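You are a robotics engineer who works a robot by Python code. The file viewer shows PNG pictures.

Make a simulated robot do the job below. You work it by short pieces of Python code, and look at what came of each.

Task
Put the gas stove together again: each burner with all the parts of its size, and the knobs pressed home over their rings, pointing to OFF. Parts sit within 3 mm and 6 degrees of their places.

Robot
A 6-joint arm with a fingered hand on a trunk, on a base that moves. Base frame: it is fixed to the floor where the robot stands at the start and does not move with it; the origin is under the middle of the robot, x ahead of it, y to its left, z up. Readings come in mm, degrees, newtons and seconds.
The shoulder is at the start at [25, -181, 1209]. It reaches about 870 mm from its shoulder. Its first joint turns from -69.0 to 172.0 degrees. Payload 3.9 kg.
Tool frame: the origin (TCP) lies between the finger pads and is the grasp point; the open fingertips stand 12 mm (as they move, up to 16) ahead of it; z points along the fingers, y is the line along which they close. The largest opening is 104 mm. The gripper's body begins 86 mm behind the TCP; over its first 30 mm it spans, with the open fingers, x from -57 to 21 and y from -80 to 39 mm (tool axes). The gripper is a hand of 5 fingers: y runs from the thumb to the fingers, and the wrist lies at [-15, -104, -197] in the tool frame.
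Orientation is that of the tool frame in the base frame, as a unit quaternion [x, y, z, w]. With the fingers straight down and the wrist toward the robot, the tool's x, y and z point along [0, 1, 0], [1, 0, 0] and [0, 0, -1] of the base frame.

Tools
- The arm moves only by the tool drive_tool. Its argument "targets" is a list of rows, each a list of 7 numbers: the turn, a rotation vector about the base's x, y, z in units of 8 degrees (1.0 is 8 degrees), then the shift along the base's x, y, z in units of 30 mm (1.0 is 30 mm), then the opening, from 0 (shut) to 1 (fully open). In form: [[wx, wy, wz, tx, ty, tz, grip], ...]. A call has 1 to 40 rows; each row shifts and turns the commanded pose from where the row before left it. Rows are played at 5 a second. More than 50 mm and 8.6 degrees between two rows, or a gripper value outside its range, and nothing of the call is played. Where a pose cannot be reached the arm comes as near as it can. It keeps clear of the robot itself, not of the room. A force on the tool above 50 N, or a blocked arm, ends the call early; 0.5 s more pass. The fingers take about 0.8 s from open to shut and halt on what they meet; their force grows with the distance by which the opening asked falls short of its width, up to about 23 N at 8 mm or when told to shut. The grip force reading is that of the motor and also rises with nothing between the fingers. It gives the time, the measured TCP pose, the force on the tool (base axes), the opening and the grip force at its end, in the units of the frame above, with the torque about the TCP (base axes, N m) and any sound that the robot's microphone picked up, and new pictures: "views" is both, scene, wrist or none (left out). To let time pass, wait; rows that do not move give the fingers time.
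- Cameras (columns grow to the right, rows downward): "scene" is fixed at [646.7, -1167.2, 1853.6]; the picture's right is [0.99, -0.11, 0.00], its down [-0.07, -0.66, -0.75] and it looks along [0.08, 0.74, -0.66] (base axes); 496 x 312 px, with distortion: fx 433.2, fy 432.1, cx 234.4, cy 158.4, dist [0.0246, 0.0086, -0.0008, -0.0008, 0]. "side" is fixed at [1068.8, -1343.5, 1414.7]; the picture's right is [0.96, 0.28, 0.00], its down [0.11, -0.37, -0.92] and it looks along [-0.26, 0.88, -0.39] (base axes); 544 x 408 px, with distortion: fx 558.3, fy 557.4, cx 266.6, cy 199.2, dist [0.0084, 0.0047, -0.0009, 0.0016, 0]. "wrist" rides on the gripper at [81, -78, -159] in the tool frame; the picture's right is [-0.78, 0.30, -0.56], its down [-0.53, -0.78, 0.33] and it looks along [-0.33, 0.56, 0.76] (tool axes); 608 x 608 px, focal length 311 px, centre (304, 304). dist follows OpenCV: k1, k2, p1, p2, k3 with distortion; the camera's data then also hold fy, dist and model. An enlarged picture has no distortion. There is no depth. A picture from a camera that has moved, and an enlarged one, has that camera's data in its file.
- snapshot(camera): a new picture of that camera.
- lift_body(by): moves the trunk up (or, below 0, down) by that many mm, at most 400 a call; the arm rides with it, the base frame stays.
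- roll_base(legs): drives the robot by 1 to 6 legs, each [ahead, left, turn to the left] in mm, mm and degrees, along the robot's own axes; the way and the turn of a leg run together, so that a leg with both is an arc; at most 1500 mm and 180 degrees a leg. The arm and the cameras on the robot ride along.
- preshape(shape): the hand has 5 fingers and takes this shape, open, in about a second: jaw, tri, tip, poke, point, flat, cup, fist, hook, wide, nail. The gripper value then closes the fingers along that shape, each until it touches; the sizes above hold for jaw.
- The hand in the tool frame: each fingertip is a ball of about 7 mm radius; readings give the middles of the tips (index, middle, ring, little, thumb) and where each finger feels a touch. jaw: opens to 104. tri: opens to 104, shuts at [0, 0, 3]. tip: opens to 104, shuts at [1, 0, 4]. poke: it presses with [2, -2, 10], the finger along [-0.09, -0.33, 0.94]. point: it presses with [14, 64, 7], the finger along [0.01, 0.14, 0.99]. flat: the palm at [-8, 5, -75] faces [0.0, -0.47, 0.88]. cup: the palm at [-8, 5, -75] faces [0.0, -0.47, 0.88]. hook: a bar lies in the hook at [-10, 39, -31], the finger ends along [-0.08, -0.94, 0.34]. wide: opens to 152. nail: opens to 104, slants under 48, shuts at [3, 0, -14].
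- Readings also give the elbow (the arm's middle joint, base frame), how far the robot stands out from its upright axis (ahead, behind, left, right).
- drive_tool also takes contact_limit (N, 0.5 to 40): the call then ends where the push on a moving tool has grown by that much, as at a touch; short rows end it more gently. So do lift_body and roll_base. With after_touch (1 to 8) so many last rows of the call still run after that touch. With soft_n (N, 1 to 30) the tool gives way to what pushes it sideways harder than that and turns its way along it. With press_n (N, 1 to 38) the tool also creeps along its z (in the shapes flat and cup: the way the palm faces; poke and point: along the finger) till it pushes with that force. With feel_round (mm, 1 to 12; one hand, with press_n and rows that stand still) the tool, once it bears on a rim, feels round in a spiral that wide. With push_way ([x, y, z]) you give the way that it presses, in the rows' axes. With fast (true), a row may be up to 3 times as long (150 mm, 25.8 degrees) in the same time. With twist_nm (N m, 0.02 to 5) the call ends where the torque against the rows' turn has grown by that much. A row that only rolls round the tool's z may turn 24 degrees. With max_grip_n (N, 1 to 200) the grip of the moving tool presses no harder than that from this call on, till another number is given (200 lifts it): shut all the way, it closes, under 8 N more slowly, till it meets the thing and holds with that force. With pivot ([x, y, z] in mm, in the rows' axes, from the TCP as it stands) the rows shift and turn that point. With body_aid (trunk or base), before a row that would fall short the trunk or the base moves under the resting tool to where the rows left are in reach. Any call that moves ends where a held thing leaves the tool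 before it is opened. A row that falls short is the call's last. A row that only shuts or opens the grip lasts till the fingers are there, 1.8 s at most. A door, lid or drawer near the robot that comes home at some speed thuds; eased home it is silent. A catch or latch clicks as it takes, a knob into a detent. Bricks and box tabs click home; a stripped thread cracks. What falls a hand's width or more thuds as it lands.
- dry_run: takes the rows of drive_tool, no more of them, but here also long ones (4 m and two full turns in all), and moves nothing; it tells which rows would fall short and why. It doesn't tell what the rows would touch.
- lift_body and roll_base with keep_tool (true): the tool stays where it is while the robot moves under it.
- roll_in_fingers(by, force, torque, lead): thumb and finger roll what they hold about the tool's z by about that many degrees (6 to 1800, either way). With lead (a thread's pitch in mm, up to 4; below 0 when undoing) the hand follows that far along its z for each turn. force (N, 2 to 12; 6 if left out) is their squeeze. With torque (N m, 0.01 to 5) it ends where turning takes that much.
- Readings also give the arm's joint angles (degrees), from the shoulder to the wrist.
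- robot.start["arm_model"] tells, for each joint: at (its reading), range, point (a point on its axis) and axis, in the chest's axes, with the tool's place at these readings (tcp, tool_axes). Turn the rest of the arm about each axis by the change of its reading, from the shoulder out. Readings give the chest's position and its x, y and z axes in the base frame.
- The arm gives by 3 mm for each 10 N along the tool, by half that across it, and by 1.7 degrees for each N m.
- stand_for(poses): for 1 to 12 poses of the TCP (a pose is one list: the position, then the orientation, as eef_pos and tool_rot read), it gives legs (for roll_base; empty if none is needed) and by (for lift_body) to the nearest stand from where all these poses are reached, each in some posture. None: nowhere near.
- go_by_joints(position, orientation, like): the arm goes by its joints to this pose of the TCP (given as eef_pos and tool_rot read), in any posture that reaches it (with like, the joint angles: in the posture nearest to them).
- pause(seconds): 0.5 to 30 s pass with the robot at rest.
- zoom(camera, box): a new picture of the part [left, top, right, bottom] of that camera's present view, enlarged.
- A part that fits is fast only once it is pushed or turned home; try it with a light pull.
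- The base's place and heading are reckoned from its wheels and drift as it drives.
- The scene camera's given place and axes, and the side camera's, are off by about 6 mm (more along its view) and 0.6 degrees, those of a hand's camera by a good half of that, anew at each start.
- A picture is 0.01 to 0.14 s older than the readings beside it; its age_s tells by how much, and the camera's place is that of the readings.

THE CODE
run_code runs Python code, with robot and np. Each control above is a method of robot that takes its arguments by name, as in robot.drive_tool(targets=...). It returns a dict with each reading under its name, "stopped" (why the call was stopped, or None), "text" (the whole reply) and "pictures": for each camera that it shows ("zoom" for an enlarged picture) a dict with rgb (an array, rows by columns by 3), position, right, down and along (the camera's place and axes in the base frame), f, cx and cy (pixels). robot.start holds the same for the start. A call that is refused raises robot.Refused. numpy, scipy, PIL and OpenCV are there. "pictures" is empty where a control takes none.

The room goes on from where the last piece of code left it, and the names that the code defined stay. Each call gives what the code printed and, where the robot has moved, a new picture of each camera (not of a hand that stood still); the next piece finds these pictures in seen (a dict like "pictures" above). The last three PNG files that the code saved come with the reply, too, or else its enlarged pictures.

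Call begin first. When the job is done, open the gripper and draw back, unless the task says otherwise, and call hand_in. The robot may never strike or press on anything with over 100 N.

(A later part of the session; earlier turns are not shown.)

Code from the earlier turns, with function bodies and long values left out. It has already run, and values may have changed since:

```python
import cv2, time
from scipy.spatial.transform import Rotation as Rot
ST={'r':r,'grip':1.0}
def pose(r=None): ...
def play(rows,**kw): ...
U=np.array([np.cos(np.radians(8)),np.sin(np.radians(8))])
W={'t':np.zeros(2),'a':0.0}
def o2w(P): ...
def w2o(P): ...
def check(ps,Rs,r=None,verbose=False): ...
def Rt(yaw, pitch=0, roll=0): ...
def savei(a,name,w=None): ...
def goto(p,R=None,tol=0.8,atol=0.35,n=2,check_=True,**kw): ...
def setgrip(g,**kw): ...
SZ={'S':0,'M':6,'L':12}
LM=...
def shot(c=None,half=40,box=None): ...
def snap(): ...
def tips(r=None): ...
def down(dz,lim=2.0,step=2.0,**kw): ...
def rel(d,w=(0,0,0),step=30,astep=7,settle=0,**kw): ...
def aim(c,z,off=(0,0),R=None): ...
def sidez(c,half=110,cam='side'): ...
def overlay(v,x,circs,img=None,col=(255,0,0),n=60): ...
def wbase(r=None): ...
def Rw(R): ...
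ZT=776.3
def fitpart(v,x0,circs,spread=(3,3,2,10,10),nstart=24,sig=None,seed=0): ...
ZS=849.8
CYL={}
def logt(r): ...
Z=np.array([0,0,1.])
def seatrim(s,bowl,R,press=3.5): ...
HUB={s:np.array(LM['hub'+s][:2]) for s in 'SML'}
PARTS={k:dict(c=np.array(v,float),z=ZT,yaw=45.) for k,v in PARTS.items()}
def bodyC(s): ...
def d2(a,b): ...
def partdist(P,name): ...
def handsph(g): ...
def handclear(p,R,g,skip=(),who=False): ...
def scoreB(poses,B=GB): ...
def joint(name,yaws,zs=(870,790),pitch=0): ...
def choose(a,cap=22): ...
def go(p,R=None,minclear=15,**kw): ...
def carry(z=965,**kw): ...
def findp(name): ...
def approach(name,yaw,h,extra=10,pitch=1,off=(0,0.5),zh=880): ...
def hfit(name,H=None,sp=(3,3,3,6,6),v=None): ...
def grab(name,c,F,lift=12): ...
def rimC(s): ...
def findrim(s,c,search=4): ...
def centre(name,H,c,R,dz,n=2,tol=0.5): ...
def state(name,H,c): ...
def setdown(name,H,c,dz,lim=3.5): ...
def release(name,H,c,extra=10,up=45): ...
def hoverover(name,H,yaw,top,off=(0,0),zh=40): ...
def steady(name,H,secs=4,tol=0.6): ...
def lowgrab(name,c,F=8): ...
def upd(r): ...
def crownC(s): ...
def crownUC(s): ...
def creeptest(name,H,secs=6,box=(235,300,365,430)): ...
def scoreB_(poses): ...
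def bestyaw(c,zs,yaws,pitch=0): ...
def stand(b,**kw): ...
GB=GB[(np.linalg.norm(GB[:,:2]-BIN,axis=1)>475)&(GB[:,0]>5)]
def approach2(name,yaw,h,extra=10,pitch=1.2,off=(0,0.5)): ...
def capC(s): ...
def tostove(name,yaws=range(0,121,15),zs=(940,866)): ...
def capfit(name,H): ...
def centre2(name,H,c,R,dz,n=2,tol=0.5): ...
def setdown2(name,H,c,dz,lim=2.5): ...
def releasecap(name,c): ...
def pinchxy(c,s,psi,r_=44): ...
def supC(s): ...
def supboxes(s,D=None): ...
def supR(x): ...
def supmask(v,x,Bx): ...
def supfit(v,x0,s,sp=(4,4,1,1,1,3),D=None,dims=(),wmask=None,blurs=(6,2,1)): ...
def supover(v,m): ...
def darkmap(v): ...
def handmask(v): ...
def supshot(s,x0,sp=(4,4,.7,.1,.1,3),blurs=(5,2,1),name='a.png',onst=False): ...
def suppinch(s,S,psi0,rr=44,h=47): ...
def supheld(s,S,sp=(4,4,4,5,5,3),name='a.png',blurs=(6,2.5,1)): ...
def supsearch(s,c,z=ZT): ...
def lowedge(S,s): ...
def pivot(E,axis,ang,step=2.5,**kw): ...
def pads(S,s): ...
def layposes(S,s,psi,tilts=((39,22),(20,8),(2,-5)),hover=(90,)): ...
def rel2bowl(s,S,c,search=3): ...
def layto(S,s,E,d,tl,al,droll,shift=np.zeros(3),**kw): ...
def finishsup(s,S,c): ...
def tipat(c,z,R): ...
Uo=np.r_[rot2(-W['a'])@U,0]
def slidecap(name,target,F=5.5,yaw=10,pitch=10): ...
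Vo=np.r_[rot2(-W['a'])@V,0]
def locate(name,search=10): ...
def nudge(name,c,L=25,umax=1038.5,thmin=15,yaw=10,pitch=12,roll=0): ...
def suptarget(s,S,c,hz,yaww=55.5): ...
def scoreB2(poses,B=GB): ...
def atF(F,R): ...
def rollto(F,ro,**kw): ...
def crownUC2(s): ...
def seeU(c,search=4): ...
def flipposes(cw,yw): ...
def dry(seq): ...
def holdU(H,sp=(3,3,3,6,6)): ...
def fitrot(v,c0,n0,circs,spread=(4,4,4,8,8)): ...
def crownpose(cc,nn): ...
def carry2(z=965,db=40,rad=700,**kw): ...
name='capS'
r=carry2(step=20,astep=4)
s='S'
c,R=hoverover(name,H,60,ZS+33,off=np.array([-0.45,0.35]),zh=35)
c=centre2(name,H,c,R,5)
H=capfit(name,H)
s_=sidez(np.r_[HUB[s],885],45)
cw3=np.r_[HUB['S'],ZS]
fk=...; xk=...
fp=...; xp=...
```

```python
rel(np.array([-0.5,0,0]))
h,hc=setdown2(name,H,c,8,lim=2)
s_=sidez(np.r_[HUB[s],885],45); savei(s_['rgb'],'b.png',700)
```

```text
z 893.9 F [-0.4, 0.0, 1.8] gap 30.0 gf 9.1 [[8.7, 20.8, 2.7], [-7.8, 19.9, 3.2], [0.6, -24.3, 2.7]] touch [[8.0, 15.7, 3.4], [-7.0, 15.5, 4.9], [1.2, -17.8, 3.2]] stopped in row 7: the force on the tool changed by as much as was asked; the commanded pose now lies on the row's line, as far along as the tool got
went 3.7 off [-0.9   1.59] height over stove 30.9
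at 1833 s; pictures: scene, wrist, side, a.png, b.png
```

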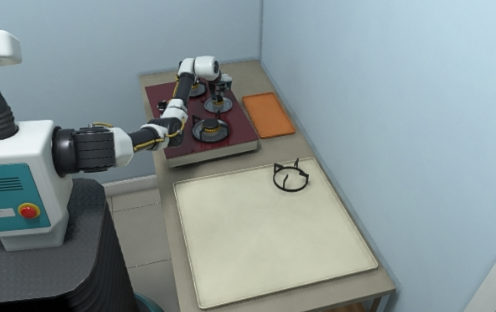

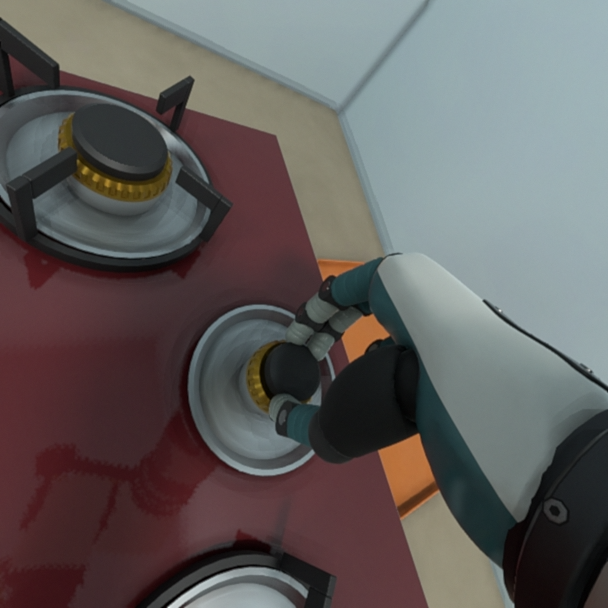

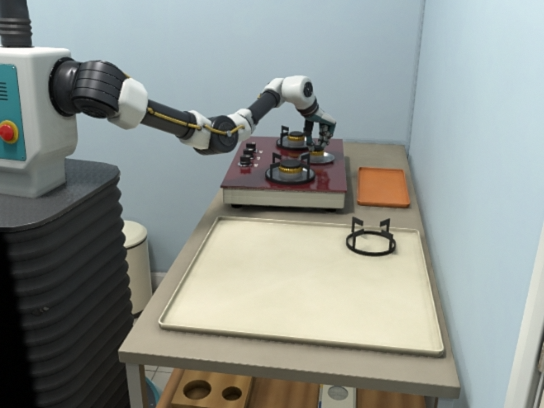

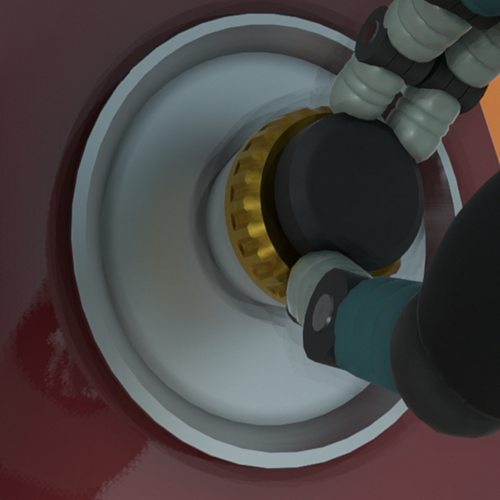

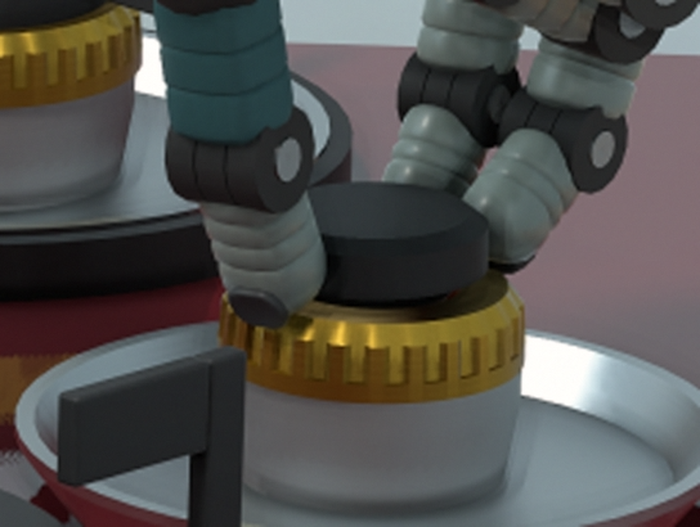

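```python
r=rel(np.array([0.5,-1.0,-0.5]),settle=1); logt(r)
releasecap(name,c)
s_=sidez(np.r_[HUB[s],880],45); savei(s_['rgb'],'c.png',700)
```

```text
z 894.0 F [0.5, 0.6, 0.9] gap 30.0 gf 9.1 [[8.7, 21.1, 3.0], [-7.8, 19.9, 3.2], [1.6, -23.2, 3.0]] touch [[7.6, 15.0, 2.2], [-7.1, 15.8, 6.6], [1.5, -17.6, 2.9]] None
z 891.7 F [-0.6, 0.3, -0.6] gap 52.5 gf 0.1 [[8.7, 32.8, 4.1], [-7.5, 33.8, 4.0], [0.5, -33.7, 3.0]] touch [] None
capS off [-1.52  0.41] height over stove 28.9 tilt [ 0.07 -0.46] fr 0.36 crown off [-0.21  0.53]
at 1837 s; pictures: scene, wrist, side, a.png, b.png, c.png
```

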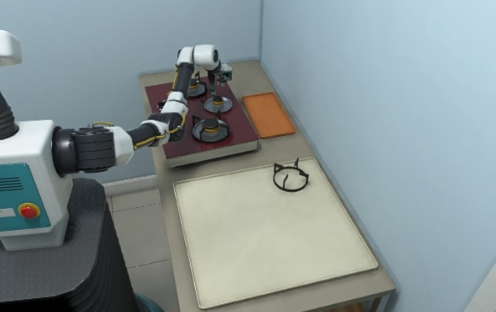

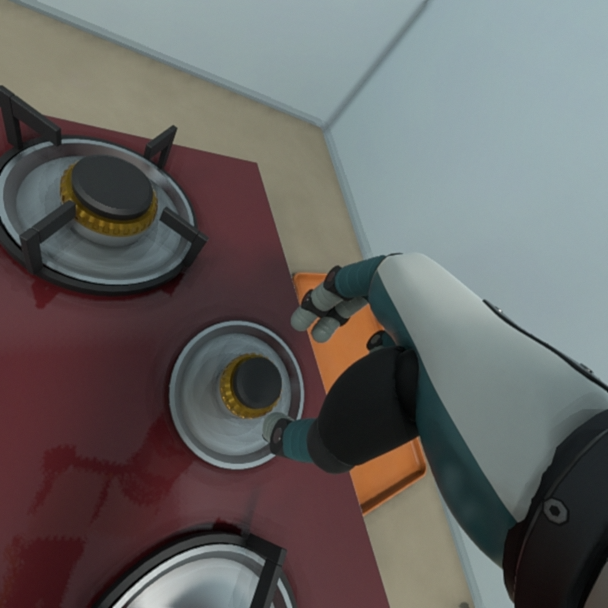

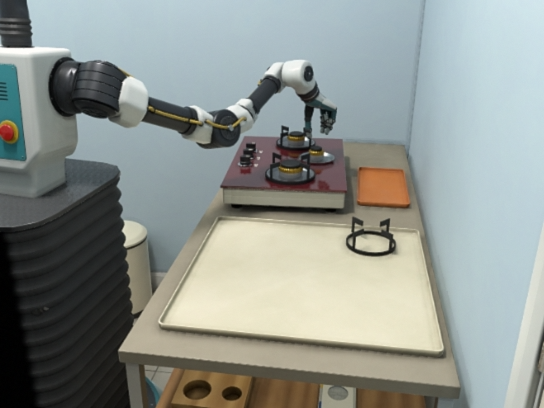

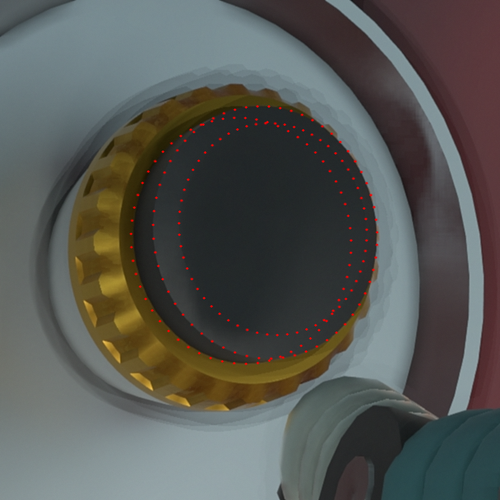

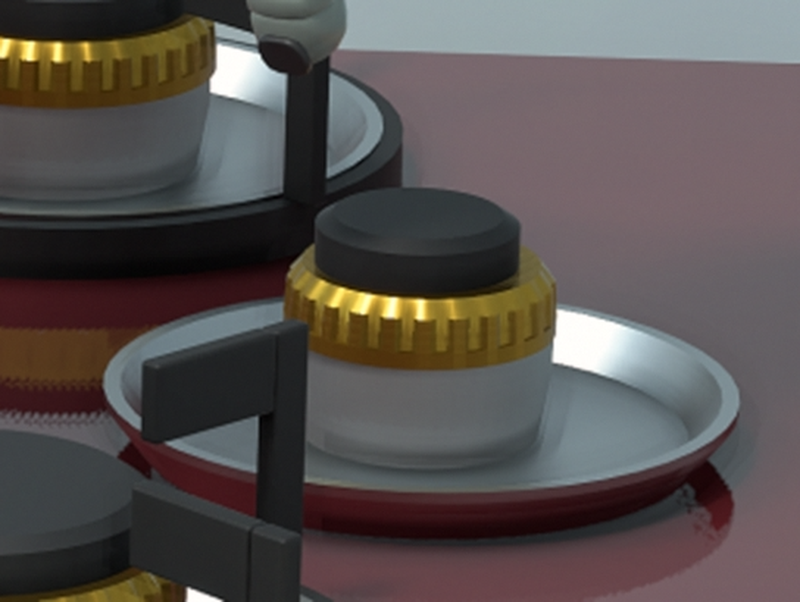

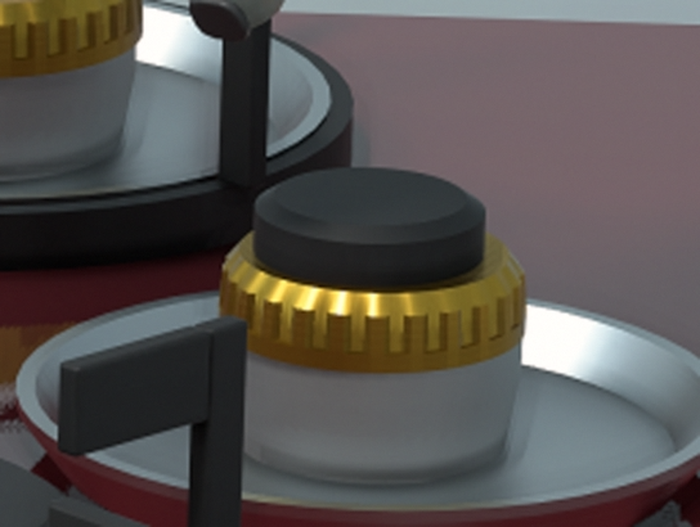

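```python
def capoff(s,c,n=2):
    o=[]
    for i in range(n):
        snap(); x,fr,v=findrim(s,c); vv=shot(np.r_[x[:2],ZS+36],34+SZ[s])
        xp,fp=fitpart(vv,np.r_[x[:2],x[2]+28.9,0,0],capC(s),spread=(2,2,.1,.05,.05),sig=(5,5,.1,.05,.05),nstart=12)
        xc,fc=fitpart(vv,np.r_[x[:2],x[2]+20.9,0,0],[(23.9+SZ[s],0),(21+SZ[s],12)],spread=(1.5,1.5,.1,.05,.05),sig=(5,5,.1,.05,.05),nstart=12)
        print(s,'cap off bowl',xp[:2]-x[:2],'fr %.2f'%fp,'crown off bowl',xc[:2]-x[:2],'fr %.2f'%fc,'bowl fr %.2f'%fr); o.append(xp[:2]-x[:2])
    savei(overlay(vv,xp,capC(s),overlay(vv,xc,[(23.9+SZ[s],0),(21+SZ[s],12)]),col=(0,255,0)),'a.png',500); return np.mean(o,0),x[:3],xp[:3]
o,cb,cp_=capoff('S',c)
e=np.r_[np.array([-0.15,0.5])-o,0]; L_=np.linalg.norm(e); e/=L_; print('push',e,L_)
setgrip(0.62); p,R=pose(); th=tips()[4]; tg=np.r_[cp_[:2],cb[2]+40]-e*(17.85+9.5)
r=goto(p+tg-th+Z*14,R,n=0,step=10,contact_limit=2); r=goto(p+tg-th,R,n=1,step=3,contact_limit=2); logt(r)
o,cb,cp_=capoff('S',c,1); print('thumb rel cap',tips()[4]-cp_, -(tips()[4]-cp_)@e)
s_=sidez(np.r_[HUB[s],885],45); savei(s_['rgb'],'b.png',700)
```

```text
S cap off bowl [-2.07  0.75] fr 0.35 crown off bowl [-0.66  0.87] fr 0.57 bowl fr 0.68
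S cap off bowl [-2.07  0.75] fr 0.37 crown off bowl [-0.67  0.87] fr 0.56 bowl fr 0.67
push [ 0.99 -0.13  0.  ] 1.9389596994181346
z 895.4 F [-0.1, -0.2, -0.1] gap 63.0 gf 0.1 [[8.6, 38.4, 4.6], [-7.7, 38.8, 2.6], [0.0, -39.7, 3.3]] touch [] None
S cap off bowl [-2.23  0.9 ] fr 0.11 crown off bowl [-0.69  0.81] fr 0.28 bowl fr 0.57
thumb rel cap [-25.59   3.67  11.4 ] 25.845434184181727
at 1842 s; pictures: scene, wrist, side, a.png, b.png
```

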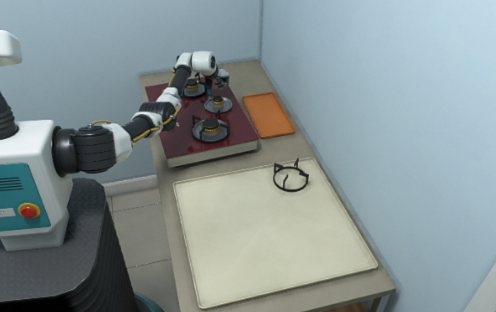

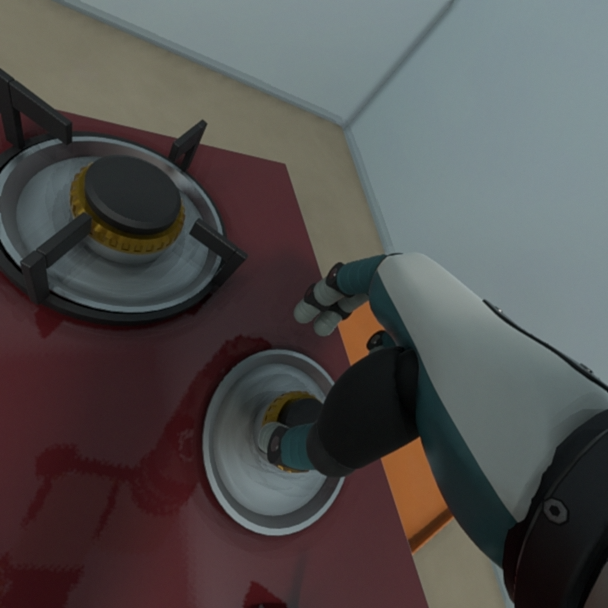

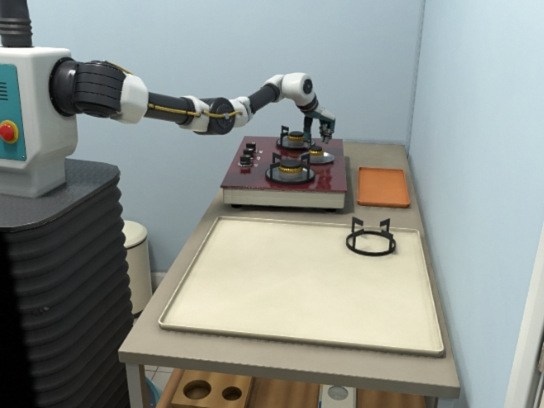

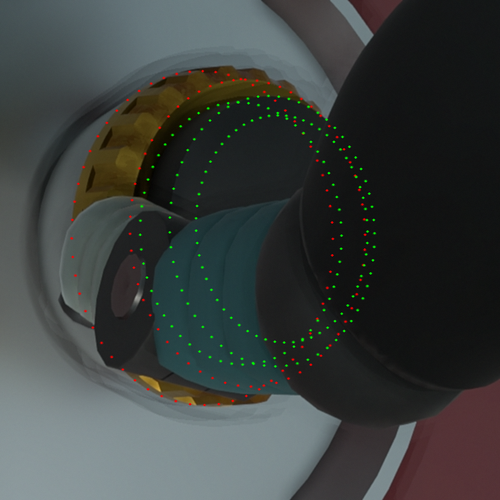

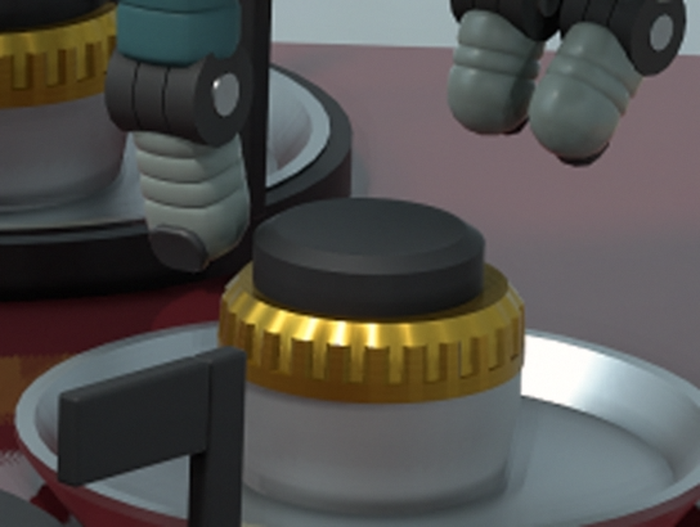

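```python
def capedge():
    s_=sidez(np.r_[HUB['S'],885],45); g=cv2.resize(s_['rgb'],(700,527),interpolation=cv2.INTER_CUBIC).astype(float).mean(2)
    prof=g[246:262,465:520].mean(0); gr=np.diff(prof); i=gr.argmax(); lo=max(0,i-3); w=np.clip(gr[lo:i+4],0,None); return 465+(np.arange(lo,lo+len(w))*w).sum()/w.sum()+0.5,s_
x0_,s_=capedge(); print(x0_)
r=down(2.6,lim=1.5,step=1); logt(r)
for i in range(7):
    r=rel(e*0.8,settle=1,contact_limit=2); x1_,s_=capedge(); print(i,'moved %.2f mm'%((x1_-x0_)/6.4),r['wrist_force'],r['stopped'])
    if (x1_-x0_)/6.4>1.1 or r['stopped']: break
savei(s_['rgb'],'b.png',700)
```

```text
483.60024196335985
z 891.3 F [-0.6, 0.0, 0.9] gap 63.0 gf 0.1 [[8.6, 38.4, 4.6], [-7.7, 38.8, 2.6], [0.0, -39.7, 3.3]] touch [] None
0 moved -0.04 mm [-0.2, -0.4, 0.5] None
1 moved 0.02 mm [0.2, -0.6, 0.1] None
2 moved 0.53 mm [0.4, 1.1, -0.2] None
3 moved 1.14 mm [0.5, 0.3, 0.5] None
at 1846 s; pictures: scene, wrist, side, b.png
```

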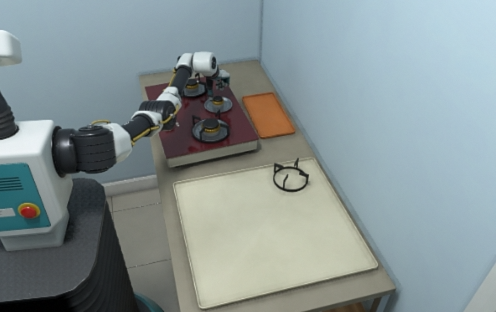

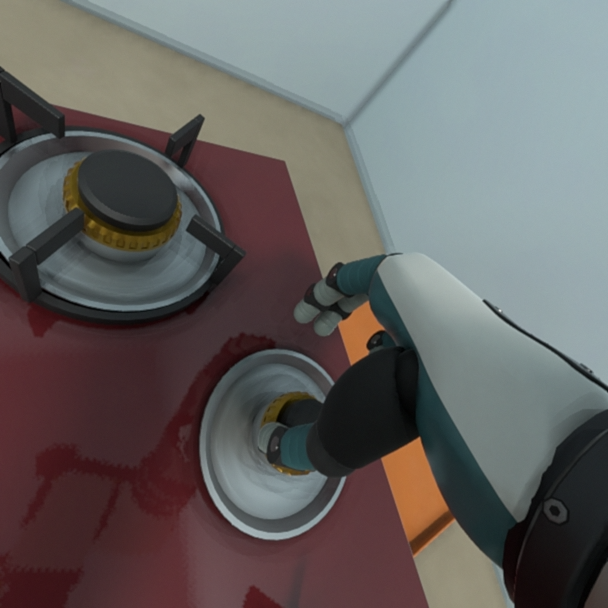

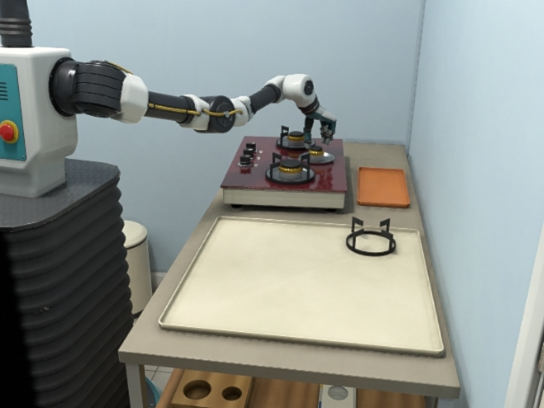

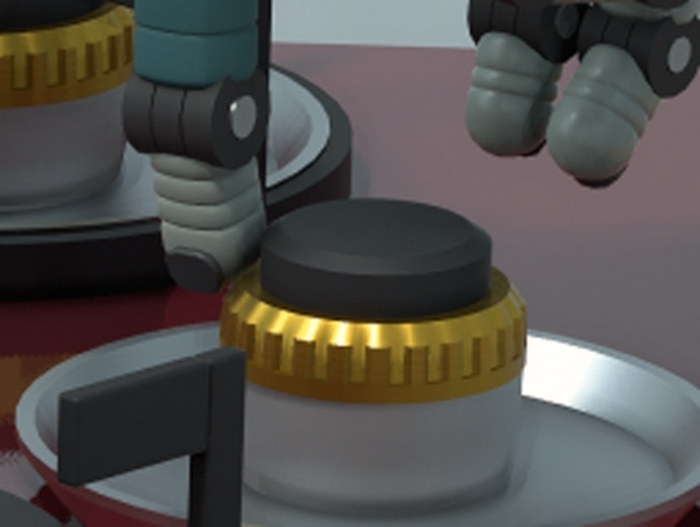

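```python
r=rel(-e*3,step=3); r=rel(Z*30,step=10); R=pose()[1]; go(aim(cb,ZS+90,(0,0),R),R,step=15)
o,cb,cp_=capoff('S',c,1)
r=rel(Z*35,step=15); carry2(step=25)
cw=PARTS['supS']['c']
for psi in (-35,10,45,55):
    xy=pinchxy(cw,'S',psi,46); d_=np.array([np.cos(np.radians(psi+90)),np.sin(np.radians(psi+90))])
    sc,QS,M,C,SG=scoreB2([(np.r_[xy,900],Rt(psi,0)),(np.r_[xy,826],Rt(psi,0)),(np.r_[xy+35*d_,895],Rt(psi,0,-28)),(np.r_[xy+35*d_,1030],Rt(psi,0,-28))])
    v_=np.minimum(sc,QS[:,:,1].min(0)+12); v_[GB[:,1]<-505]=-99; v_[GB[:,:2]@U>165]=-99; i=v_.argmax()
    print(psi,np.round(GB[i,:3]),'sc %.0f M %.0f C %.0f SG %.0f'%(sc[i],M[i],C[i],SG[i]),np.round(QS[1,i]),np.round(QS[3,i]),handclear(np.r_[xy,826],Rt(psi,0),0.22,('supS',),True))
```

```text
S cap off bowl [-0.84  0.62] fr 0.35 crown off bowl [-0.53  0.86] fr 0.56 bowl fr 0.66
-35 [168. -47.  50.] sc 10 M 10 C 75 SG 53 [ 17.  50.   0.  81.  12. -88.  76.] [  71.   33.    0.   41.  -33. -105.   34.] (np.float64(109.5572924184104), 'trayrim')
10 [ 148. -191.   50.] sc 25 M 26 C 102 SG 76 [ 39.  37.   0.  61.  16. -67.  25.] [ 68.  24.   0.  53. -24. -89.   6.] (np.float64(81.31718038588247), 'wall')
45 [ 212. -359.   60.] sc 24 M 24 C 102 SG 73 [ 42.  37.   0.  60.  32. -65.  -3.] [ 58.  26.   0.  74.  -6. -91. -13.] (np.float64(52.4201505079476), 'wall')
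55 [ 207. -324.   60.] sc 18 M 24 C 96 SG 61 [ 43.  42.   0.  56.  44. -66. -19.] [ 51.  35.   0.  84.  10. -91. -18.] (np.float64(43.548059517059414), 'wall')
at 1852 s; pictures: scene, wrist, side, a.png
```

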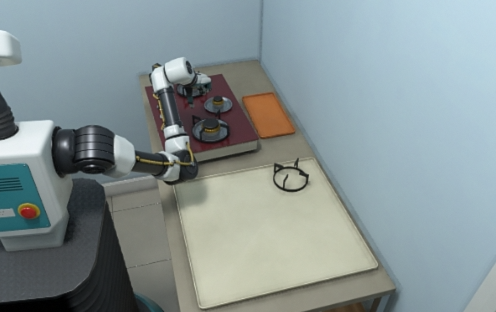

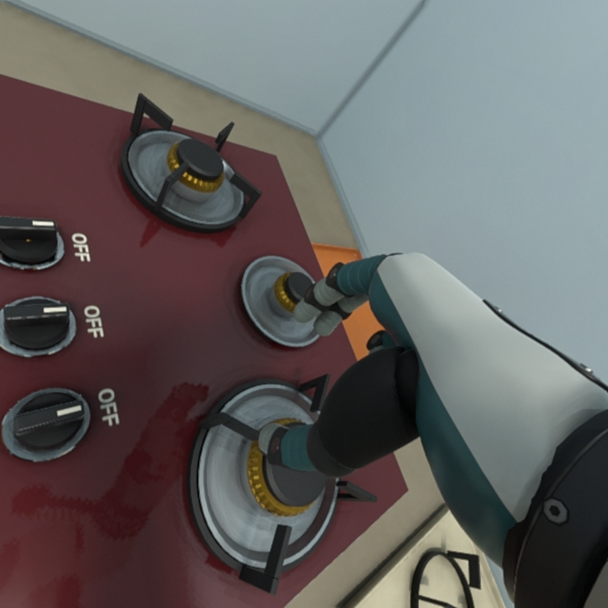

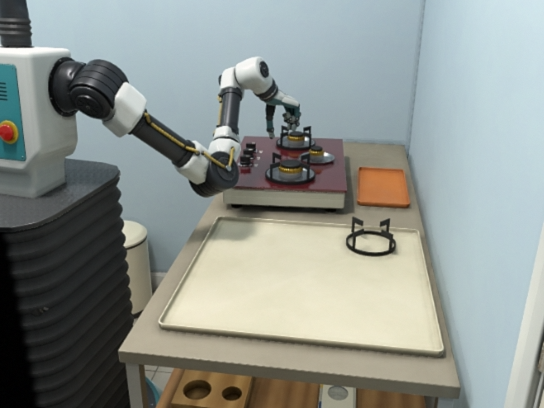

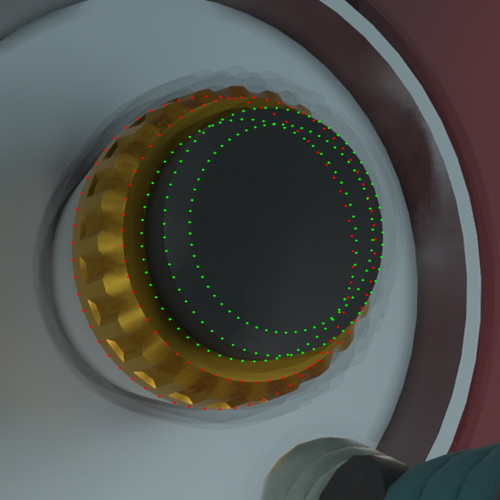

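```python
setgrip(0.22); stand(np.array([207,-359,60.]))
xy=pinchxy(cw,'S',45,46); go(w2o(np.r_[xy,905]),Rw(Rt(45,0)),step=25)
cS=w2o(np.r_[cw,ZT]); S=supsearch('S',cS); print(o2w(S['x'][:3]),S['x'][5]+W['a'])
```

```text
stand [ 212.1 -357.6   60.1] u 160 sweep 38 38 None gap 23.2 gf 0.1
t 1857.7 sup [ 966.24 -197.74  774.57    0.18   -0.28   47.84] fr 0.97 tilt 0.3 low 774.2 in tool [ 46.6    4.29 127.02]
[957.53 -96.38 774.57] 54.468138990006956
at 1858 s; pictures: scene, wrist, side, a.png
```

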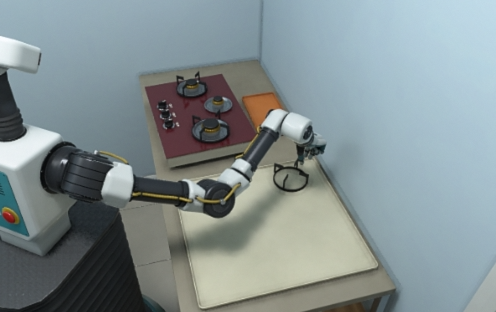

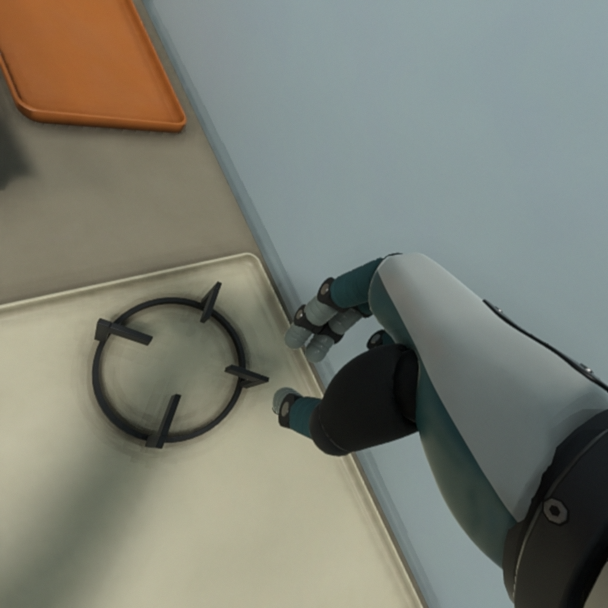

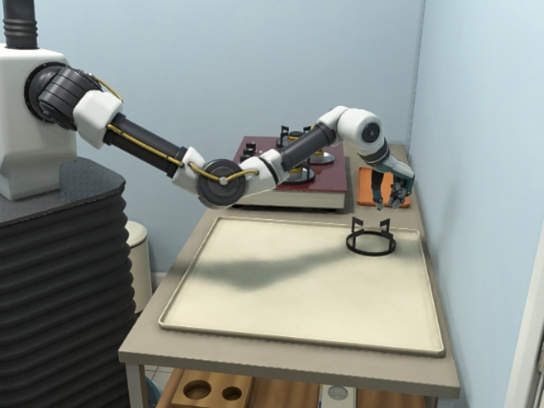

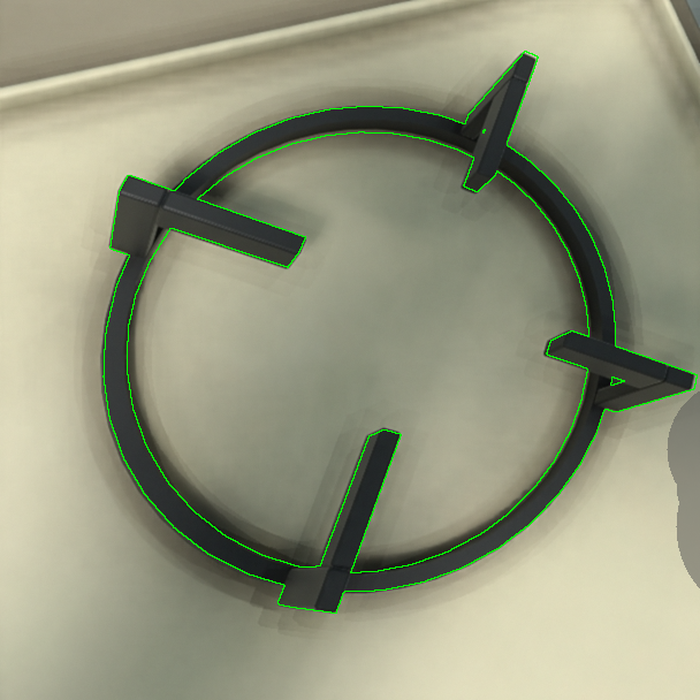

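```python
CYL.pop('supS',None); x=S['x']; pp_=np.r_[pinchxy(x,'S',x[5],46),826]; print([np.round(o[:3],1) for o in check([pp_+[0,0,25],pp_],[Rt(x[5],0)]*2)])
S=suppinch('S',S,x[5],rr=46,h=48); print(pads(S,'S')); logt(ST['r'])
s_=sidez(np.r_[PARTS['supS']['c'],815],90); savei(s_['rgb'],'b.png',700)
```

```text
[array([ 0. , 45.9, 97.9]), array([ 0. , 49.4, 97.9])]
t 1861.0 sup [ 968.61 -197.86  775.18    0.39   -0.16   48.15] fr 0.96 tilt 0.4 low 774.7 in tool [45.63 -0.76 73.2 ]
err [-0.2  -0.55  0.29]
t 1862.5 sup [ 967.91 -196.    774.34    0.77    0.07   48.22] fr 0.97 tilt 0.8 low 773.5 in tool [47.45  0.75 50.72]
t 1863.1 sup [ 967.93 -197.49  774.54    0.69   -0.03   48.3 ] fr 0.96 tilt 0.7 low 773.8 in tool [46.   -0.7  51.49]
err [-0.29 -0.54 -0.21]
[(41.5, 47.7), (57.9, 49.2), (48.7, 49.9)]
z 826.7 F [0.4, 0.5, -0.6] gap 23.2 gf 0.0 [[9.3, 19.2, 4.0], [-9.3, 17.7, 2.7], [0.2, -18.9, 2.2]] touch [] None
at 1863 s; pictures: scene, wrist, side, a.png, b.png
```

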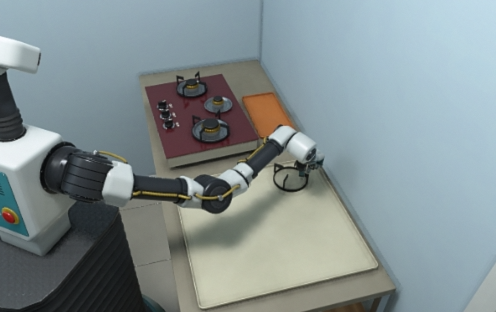

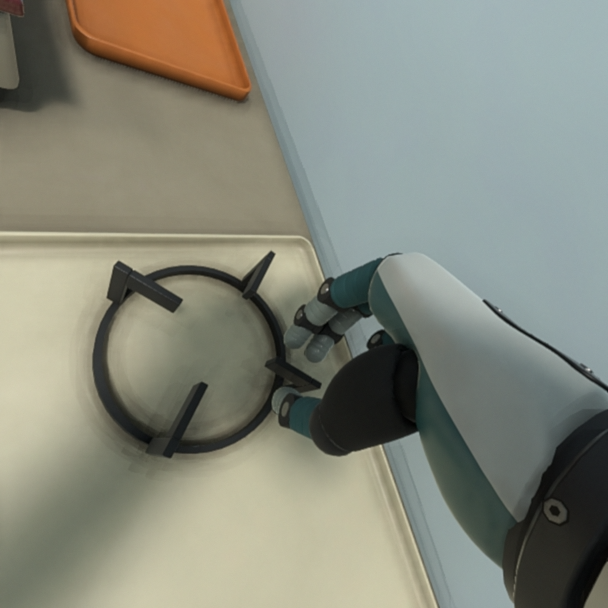

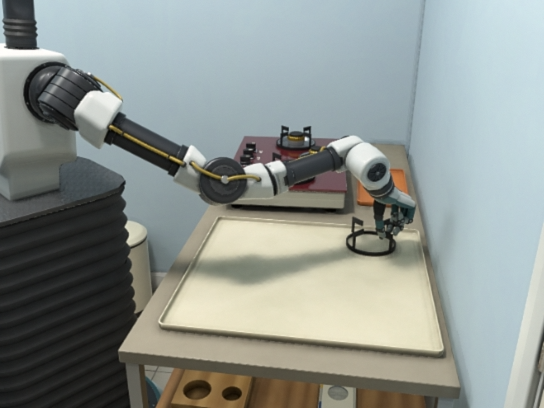

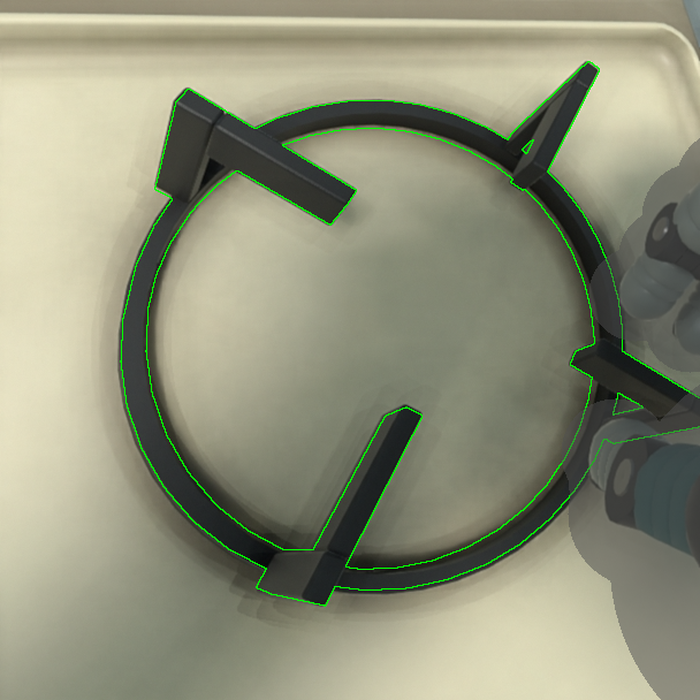

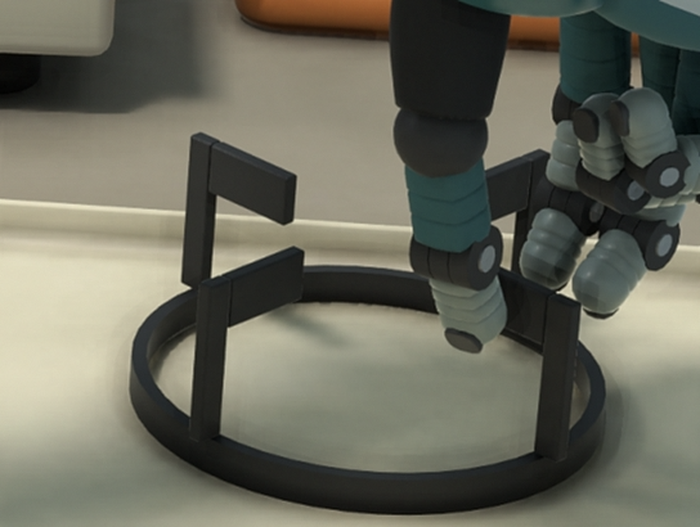

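```python
r=play([[0]*6+[0.0]]*5,max_grip_n=12); logt(r); r=upd(robot.pause(seconds=0.5)); logt(r)
S=supheld('S',S,sp=(2,2,1,1,1,2)); print(pads(S,'S'))
r=rel((0,0,12),step=3); logt(r); S=supheld('S',S,sp=(4,4,5,6,6,3)); print(pads(S,'S'))
r=rel((0,0,11),step=3); logt(r); S=supheld('S',S,sp=(4,4,5,6,6,3)); print(pads(S,'S'))
```

```text
z 827.4 F [0.0, -0.9, 0.0] gap 2.2 gf 12.1 [[7.8, 7.2, 4.4], [-9.5, 6.7, 3.1], [0.5, -7.4, 2.0]] touch [[8.1, 2.0, 3.9], [-9.4, 3.4, 3.4], [0.4, -2.0, 2.6]] None
z 828.6 F [-0.8, 0.3, 0.2] gap 2.2 gf 12.3 [[7.8, 7.2, 4.4], [-9.5, 6.7, 3.1], [0.5, -7.4, 2.0]] touch [[8.1, 2.3, 4.1], [-8.2, 3.0, 3.5], [0.2, -2.0, 3.0]] None
t 1866.6 sup [ 969.63 -196.53  774.29    0.58   -0.23   49.08] fr 0.98 tilt 0.6 low 773.6 in tool [45.53  0.63 51.97]
[(37.9, 47.9), (55.0, 49.3), (45.2, 50.4)]
z 838.7 F [-0.5, -0.1, -1.7] gap 2.3 gf 12.3 [[7.8, 7.2, 4.4], [-9.5, 6.7, 3.1], [0.5, -7.4, 2.0]] touch [[8.7, 3.2, 4.6], [-8.8, 2.3, 3.0], [0.3, -1.8, 3.4]] None
t 1867.8 sup [ 973.02 -200.74  783.86   -5.19   -4.23   46.87] fr 0.93 tilt 6.7 low 776.8 in tool [39.74  0.31 54.41]
[(37.7, 46.3), (54.9, 45.7), (45.6, 47.6)]
z 849.9 F [-1.0, 0.2, -1.8] gap 1.7 gf 11.7 [[7.8, 7.2, 4.4], [-9.5, 6.7, 3.1], [0.1, -6.5, 3.1]] touch [[8.4, 2.9, 4.0], [-8.6, 2.9, 2.6], [-0.6, -2.1, 3.5]] None
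t 1869.0 sup [ 978.94 -204.93  790.11   -9.8    -9.01   45.97] fr 0.91 tilt 13.3 low 776.1 in tool [33.33  0.15 59.28]
[(37.7, 47.9), (54.6, 45.3), (45.7, 47.1)]
at 1869 s; pictures: scene, wrist, side, a.png
```

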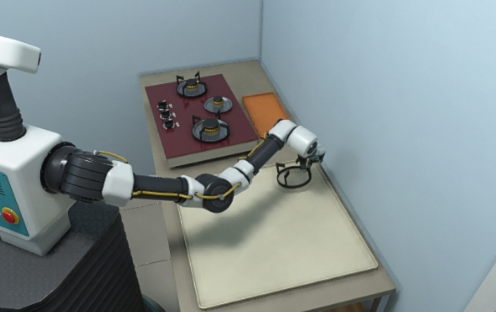

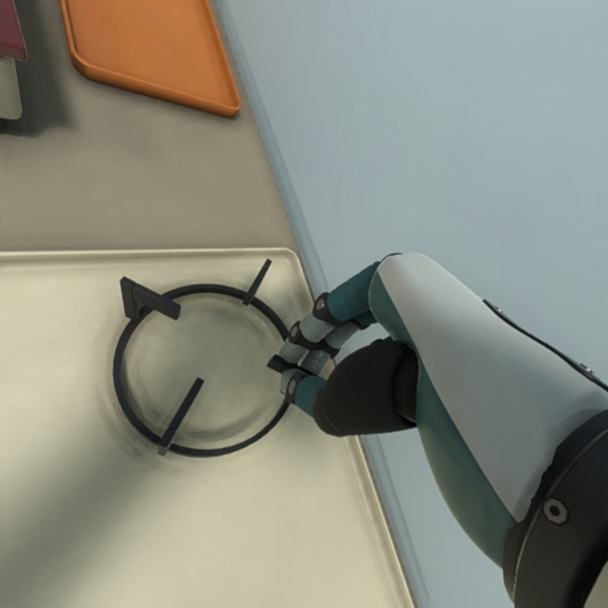

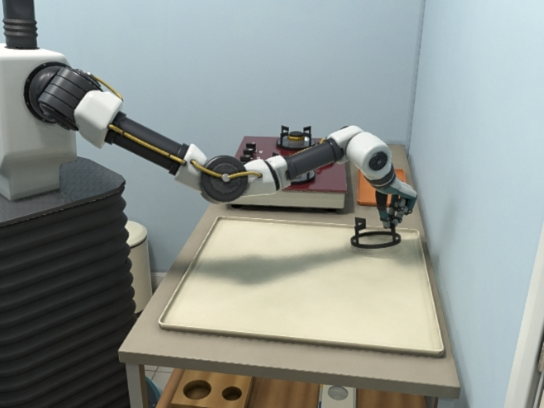

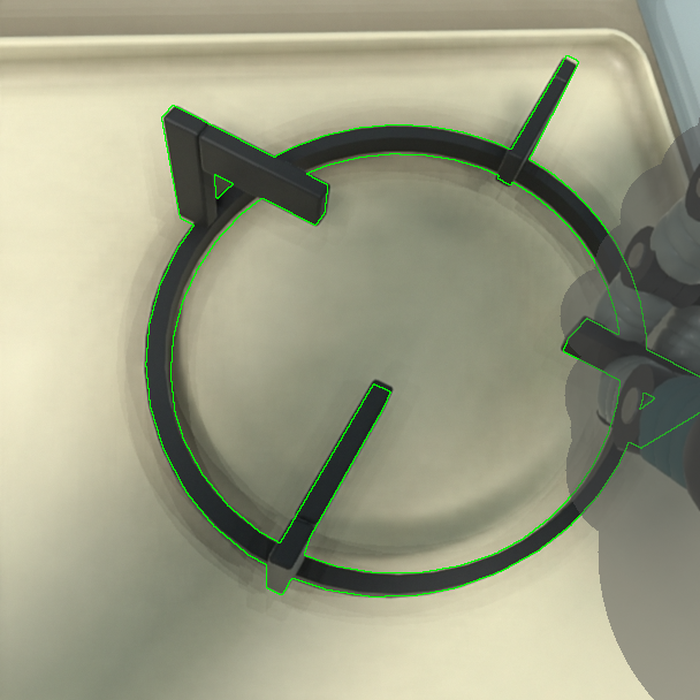

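```python
E,d=lowedge(S,'S'); p0,R0=pose(); Q=Rot.from_rotvec(np.cross(Z,d)*np.radians(30)).as_matrix(); print(np.round(check([E+Q@(p0-E)],[Q@R0])[0][:3],1))
r=pivot(E,np.cross(Z,d),30); logt(r); S=supheld('S',S,sp=(4,4,5,6,6,3)); print(pads(S,'S'))
r=rel((0,0,10),step=3); logt(r); S=supheld('S',S,sp=(4,4,5,6,6,3)); print(pads(S,'S'))
r=upd(robot.pause(seconds=4)); logt(r); S=supheld('S',S,sp=(4,4,5,6,6,3)); print(pads(S,'S'))
PS=layposes(S,'S',55.5,tilts=((44,30),(22,10),(2,-3)))
sc,QS,M,C,SG=scoreB2(PS); v_=np.minimum(sc,QS[:,:,1].min(0)+12); v_[GB[:,:2]@U>165]=-99
for i in np.argsort(-v_)[:8]: print(np.round(GB[i,:3]),'sc %.0f M %.0f C %.0f SG %.0f'%(sc[i],M[i],C[i],SG[i]),np.round(QS[0,i]),np.round(QS[-1,i]))
print(o2w(pose()[0]),wbase())
```

```text
[  0.   40.7 105.2]
z 886.7 F [-0.1, -0.2, -1.7] gap 1.1 gf 12.2 [[7.8, 7.2, 4.4], [-9.8, 7.6, 3.5], [0.1, -6.5, 3.1]] touch [[7.9, 3.2, 3.2], [-9.9, 1.7, 3.1], [0.4, -2.0, 3.4]] None
t 1872.7 sup [ 965.18 -194.01  817.65  -30.71  -28.31   46.52] fr 0.89 tilt 41.8 low 777.2 in tool [34.15  0.19 58.75]
[(37.5, 47.8), (54.8, 45.1), (45.4, 47.3)]
z 896.2 F [-0.4, 0.2, -2.2] gap 1.1 gf 11.9 [[7.8, 7.2, 4.4], [-9.8, 7.6, 3.5], [0.1, -6.5, 3.1]] touch [[7.7, 2.9, 3.6], [-10.1, 1.8, 2.7], [-0.4, -2.0, 2.9]] None
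t 1874.0 sup [ 966.17 -194.58  827.34  -30.98  -28.69   46.54] fr 0.90 tilt 42.2 low 786.5 in tool [33.74  0.23 58.98]
[(37.5, 47.9), (54.8, 45.0), (45.4, 47.3)]
z 896.9 F [-0.4, 0.6, -1.3] gap 1.3 gf 12.1 [[7.8, 7.2, 4.4], [-9.8, 7.6, 3.5], [0.1, -6.5, 3.1]] touch [[8.2, 3.4, 4.1], [-10.2, 1.2, 2.8], [-1.1, -2.1, 3.1]] None
t 1878.0 sup [ 967.67 -193.72  825.96  -30.89  -28.81   46.82] fr 0.89 tilt 42.2 low 785.1 in tool [33.6   0.07 59.2 ]
[(37.5, 48.1), (54.8, 45.2), (45.3, 47.5)]
[ 207. -324.   90.] sc 25 M 27 C 70 SG 78 [ 72.  18.   0.  50. -29. -88.   3.] [ 46.  39.   0.  67.  21. -76.  20.]
[ 158. -261.   80.] sc 25 M 27 C 71 SG 83 [ 70.  13.   0.  55. -27. -88.  -3.] [ 51.  33.   0.  64.  21. -76.  11.]
[  94. -164.   70.] sc 25 M 26 C 77 SG 80 [ 67.  12.   0.  65. -22. -89. -11.] [ 53.  31.   0.  62.  25. -76.   1.]
[  99. -198.   80.] sc 24 M 24 C 80 SG 72 [ 64.  23.   0.  66. -17. -91.  -8.] [ 45.  44.   0.  66.  33. -74.   8.]
[ 163. -295.   90.] sc 23 M 26 C 79 SG 71 [ 69.  24.   0.  55. -23. -89.  -1.] [ 43.  45.   0.  66.  28. -74.  17.]
[ 153. -226.   80.] sc 22 M 22 C 62 SG 88 [ 65.  15.   0.  67. -24. -93.  -6.] [ 43.  38.   0.  74.  26. -78.  14.]
[ 25. -32.  60.] sc 21 M 24 C 83 SG 68 [ 62.  16.   0.  75. -11. -91. -20.] [ 56.  34.   0.  57.  33. -76. -12.]
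[  89. -129.   70.] sc 21 M 21 C 69 SG 85 [ 62.  15.   0.  74. -18. -94. -13.] [ 46.  37.   0.  71.  31. -78.   3.]
[960.4  -89.37 896.9 ] [ 212.05 -357.52   60.23]
at 1878 s; pictures: scene, wrist, side, a.png
```

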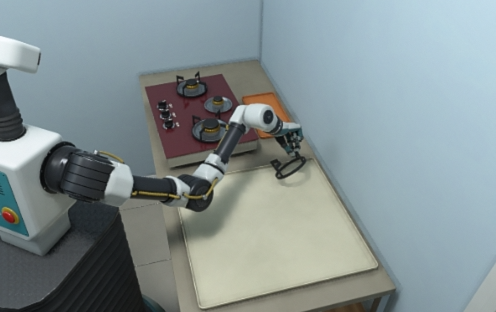

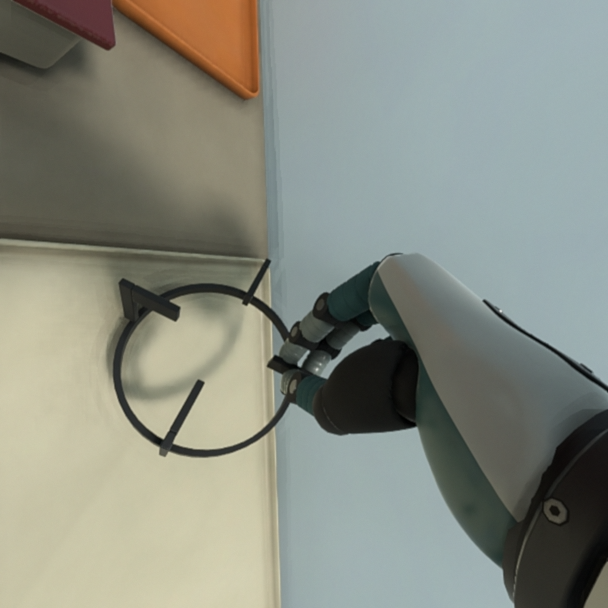

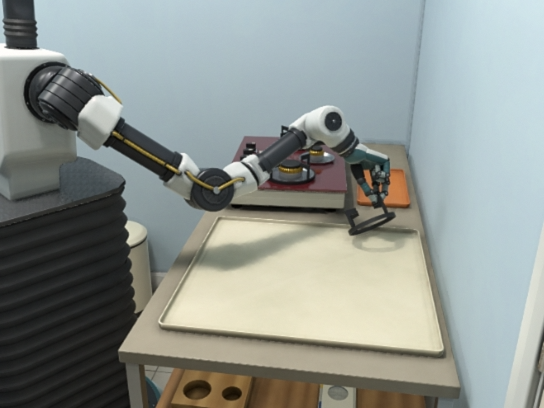

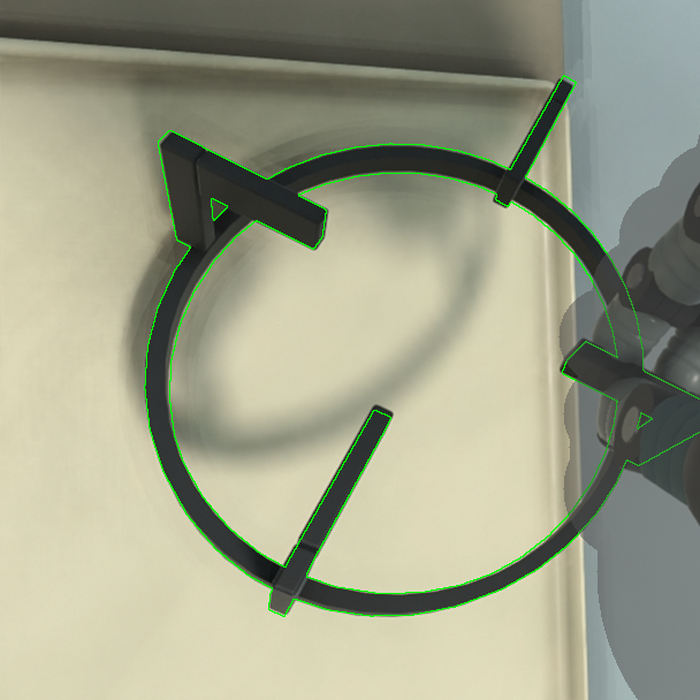

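```python
p0,R0=pose(); print(np.round(check([p0+Z*155],[R0])[0][:3],1))
r=rel((0,0,155),step=10); logt(r); S=supheld('S',S,sp=(4,4,5,6,6,3)); print(pads(S,'S'))
stand(np.array([203,-324,88.]),held=(55,125),minclear=10); print(o2w(pose()[0]))
S=supheld('S',S,sp=(4,4,5,6,6,3)); print(pads(S,'S')); logt(ST['r'])
c=w2o(np.r_[HUB['S'],ZS]); x,fr=fitpart(S['v'],np.r_[c,0,0],rimC('S'),spread=(12,12,1.5,.05,.05),sig=(25,25,1,.05,.05),nstart=40); print(c,x,fr)
savei(overlay(S['v'],x,rimC('S')),'b.png',500)
```

```text
[  0.   22.8 129.2]
z 1050.8 F [0.5, -0.1, -2.6] gap 1.3 gf 11.6 [[7.8, 7.2, 4.4], [-9.8, 7.6, 3.5], [-1.1, -7.3, 2.7]] touch [[7.5, 2.1, 4.0], [-10.4, 1.7, 3.2], [-1.5, -2.6, 2.8]] None
t 1882.3 sup [ 968.34 -195.47  981.98  -32.    -29.57   47.19] fr 0.90 tilt 43.6 low 940.1 in tool [32.28 -0.61 59.64]
[(37.5, 48.0), (54.7, 44.7), (46.6, 47.3)]
stand [ 205.1 -318.6   87. ] u 159 sweep 19 19 None gap 0.0 gf 12.5
[ 750.13  255.27 1051.8 ]
t 1884.9 sup [801.33 169.07 984.09 -14.32 -42.56  78.21] fr 0.92 tilt 44.9 low 941.2 in tool [31.31 -1.6  59.45]
[(36.2, 47.8), (54.9, 43.5), (46.3, 46.5)]
z 1051.8 F [0.5, -1.1, -2.0] gap 0.0 gf 12.5 [[9.3, 5.3, 4.1], [-9.8, 7.6, 3.5], [-1.1, -7.3, 2.7]] touch [[8.6, 1.9, 4.3], [-10.7, 1.7, 3.6], [-0.8, -1.5, 2.8]] None
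[796.64 203.2  849.8 ] [796.43 204.71 851.27   0.    -0.  ] 0.9
at 1885 s; pictures: scene, wrist, side, a.png, b.png
```

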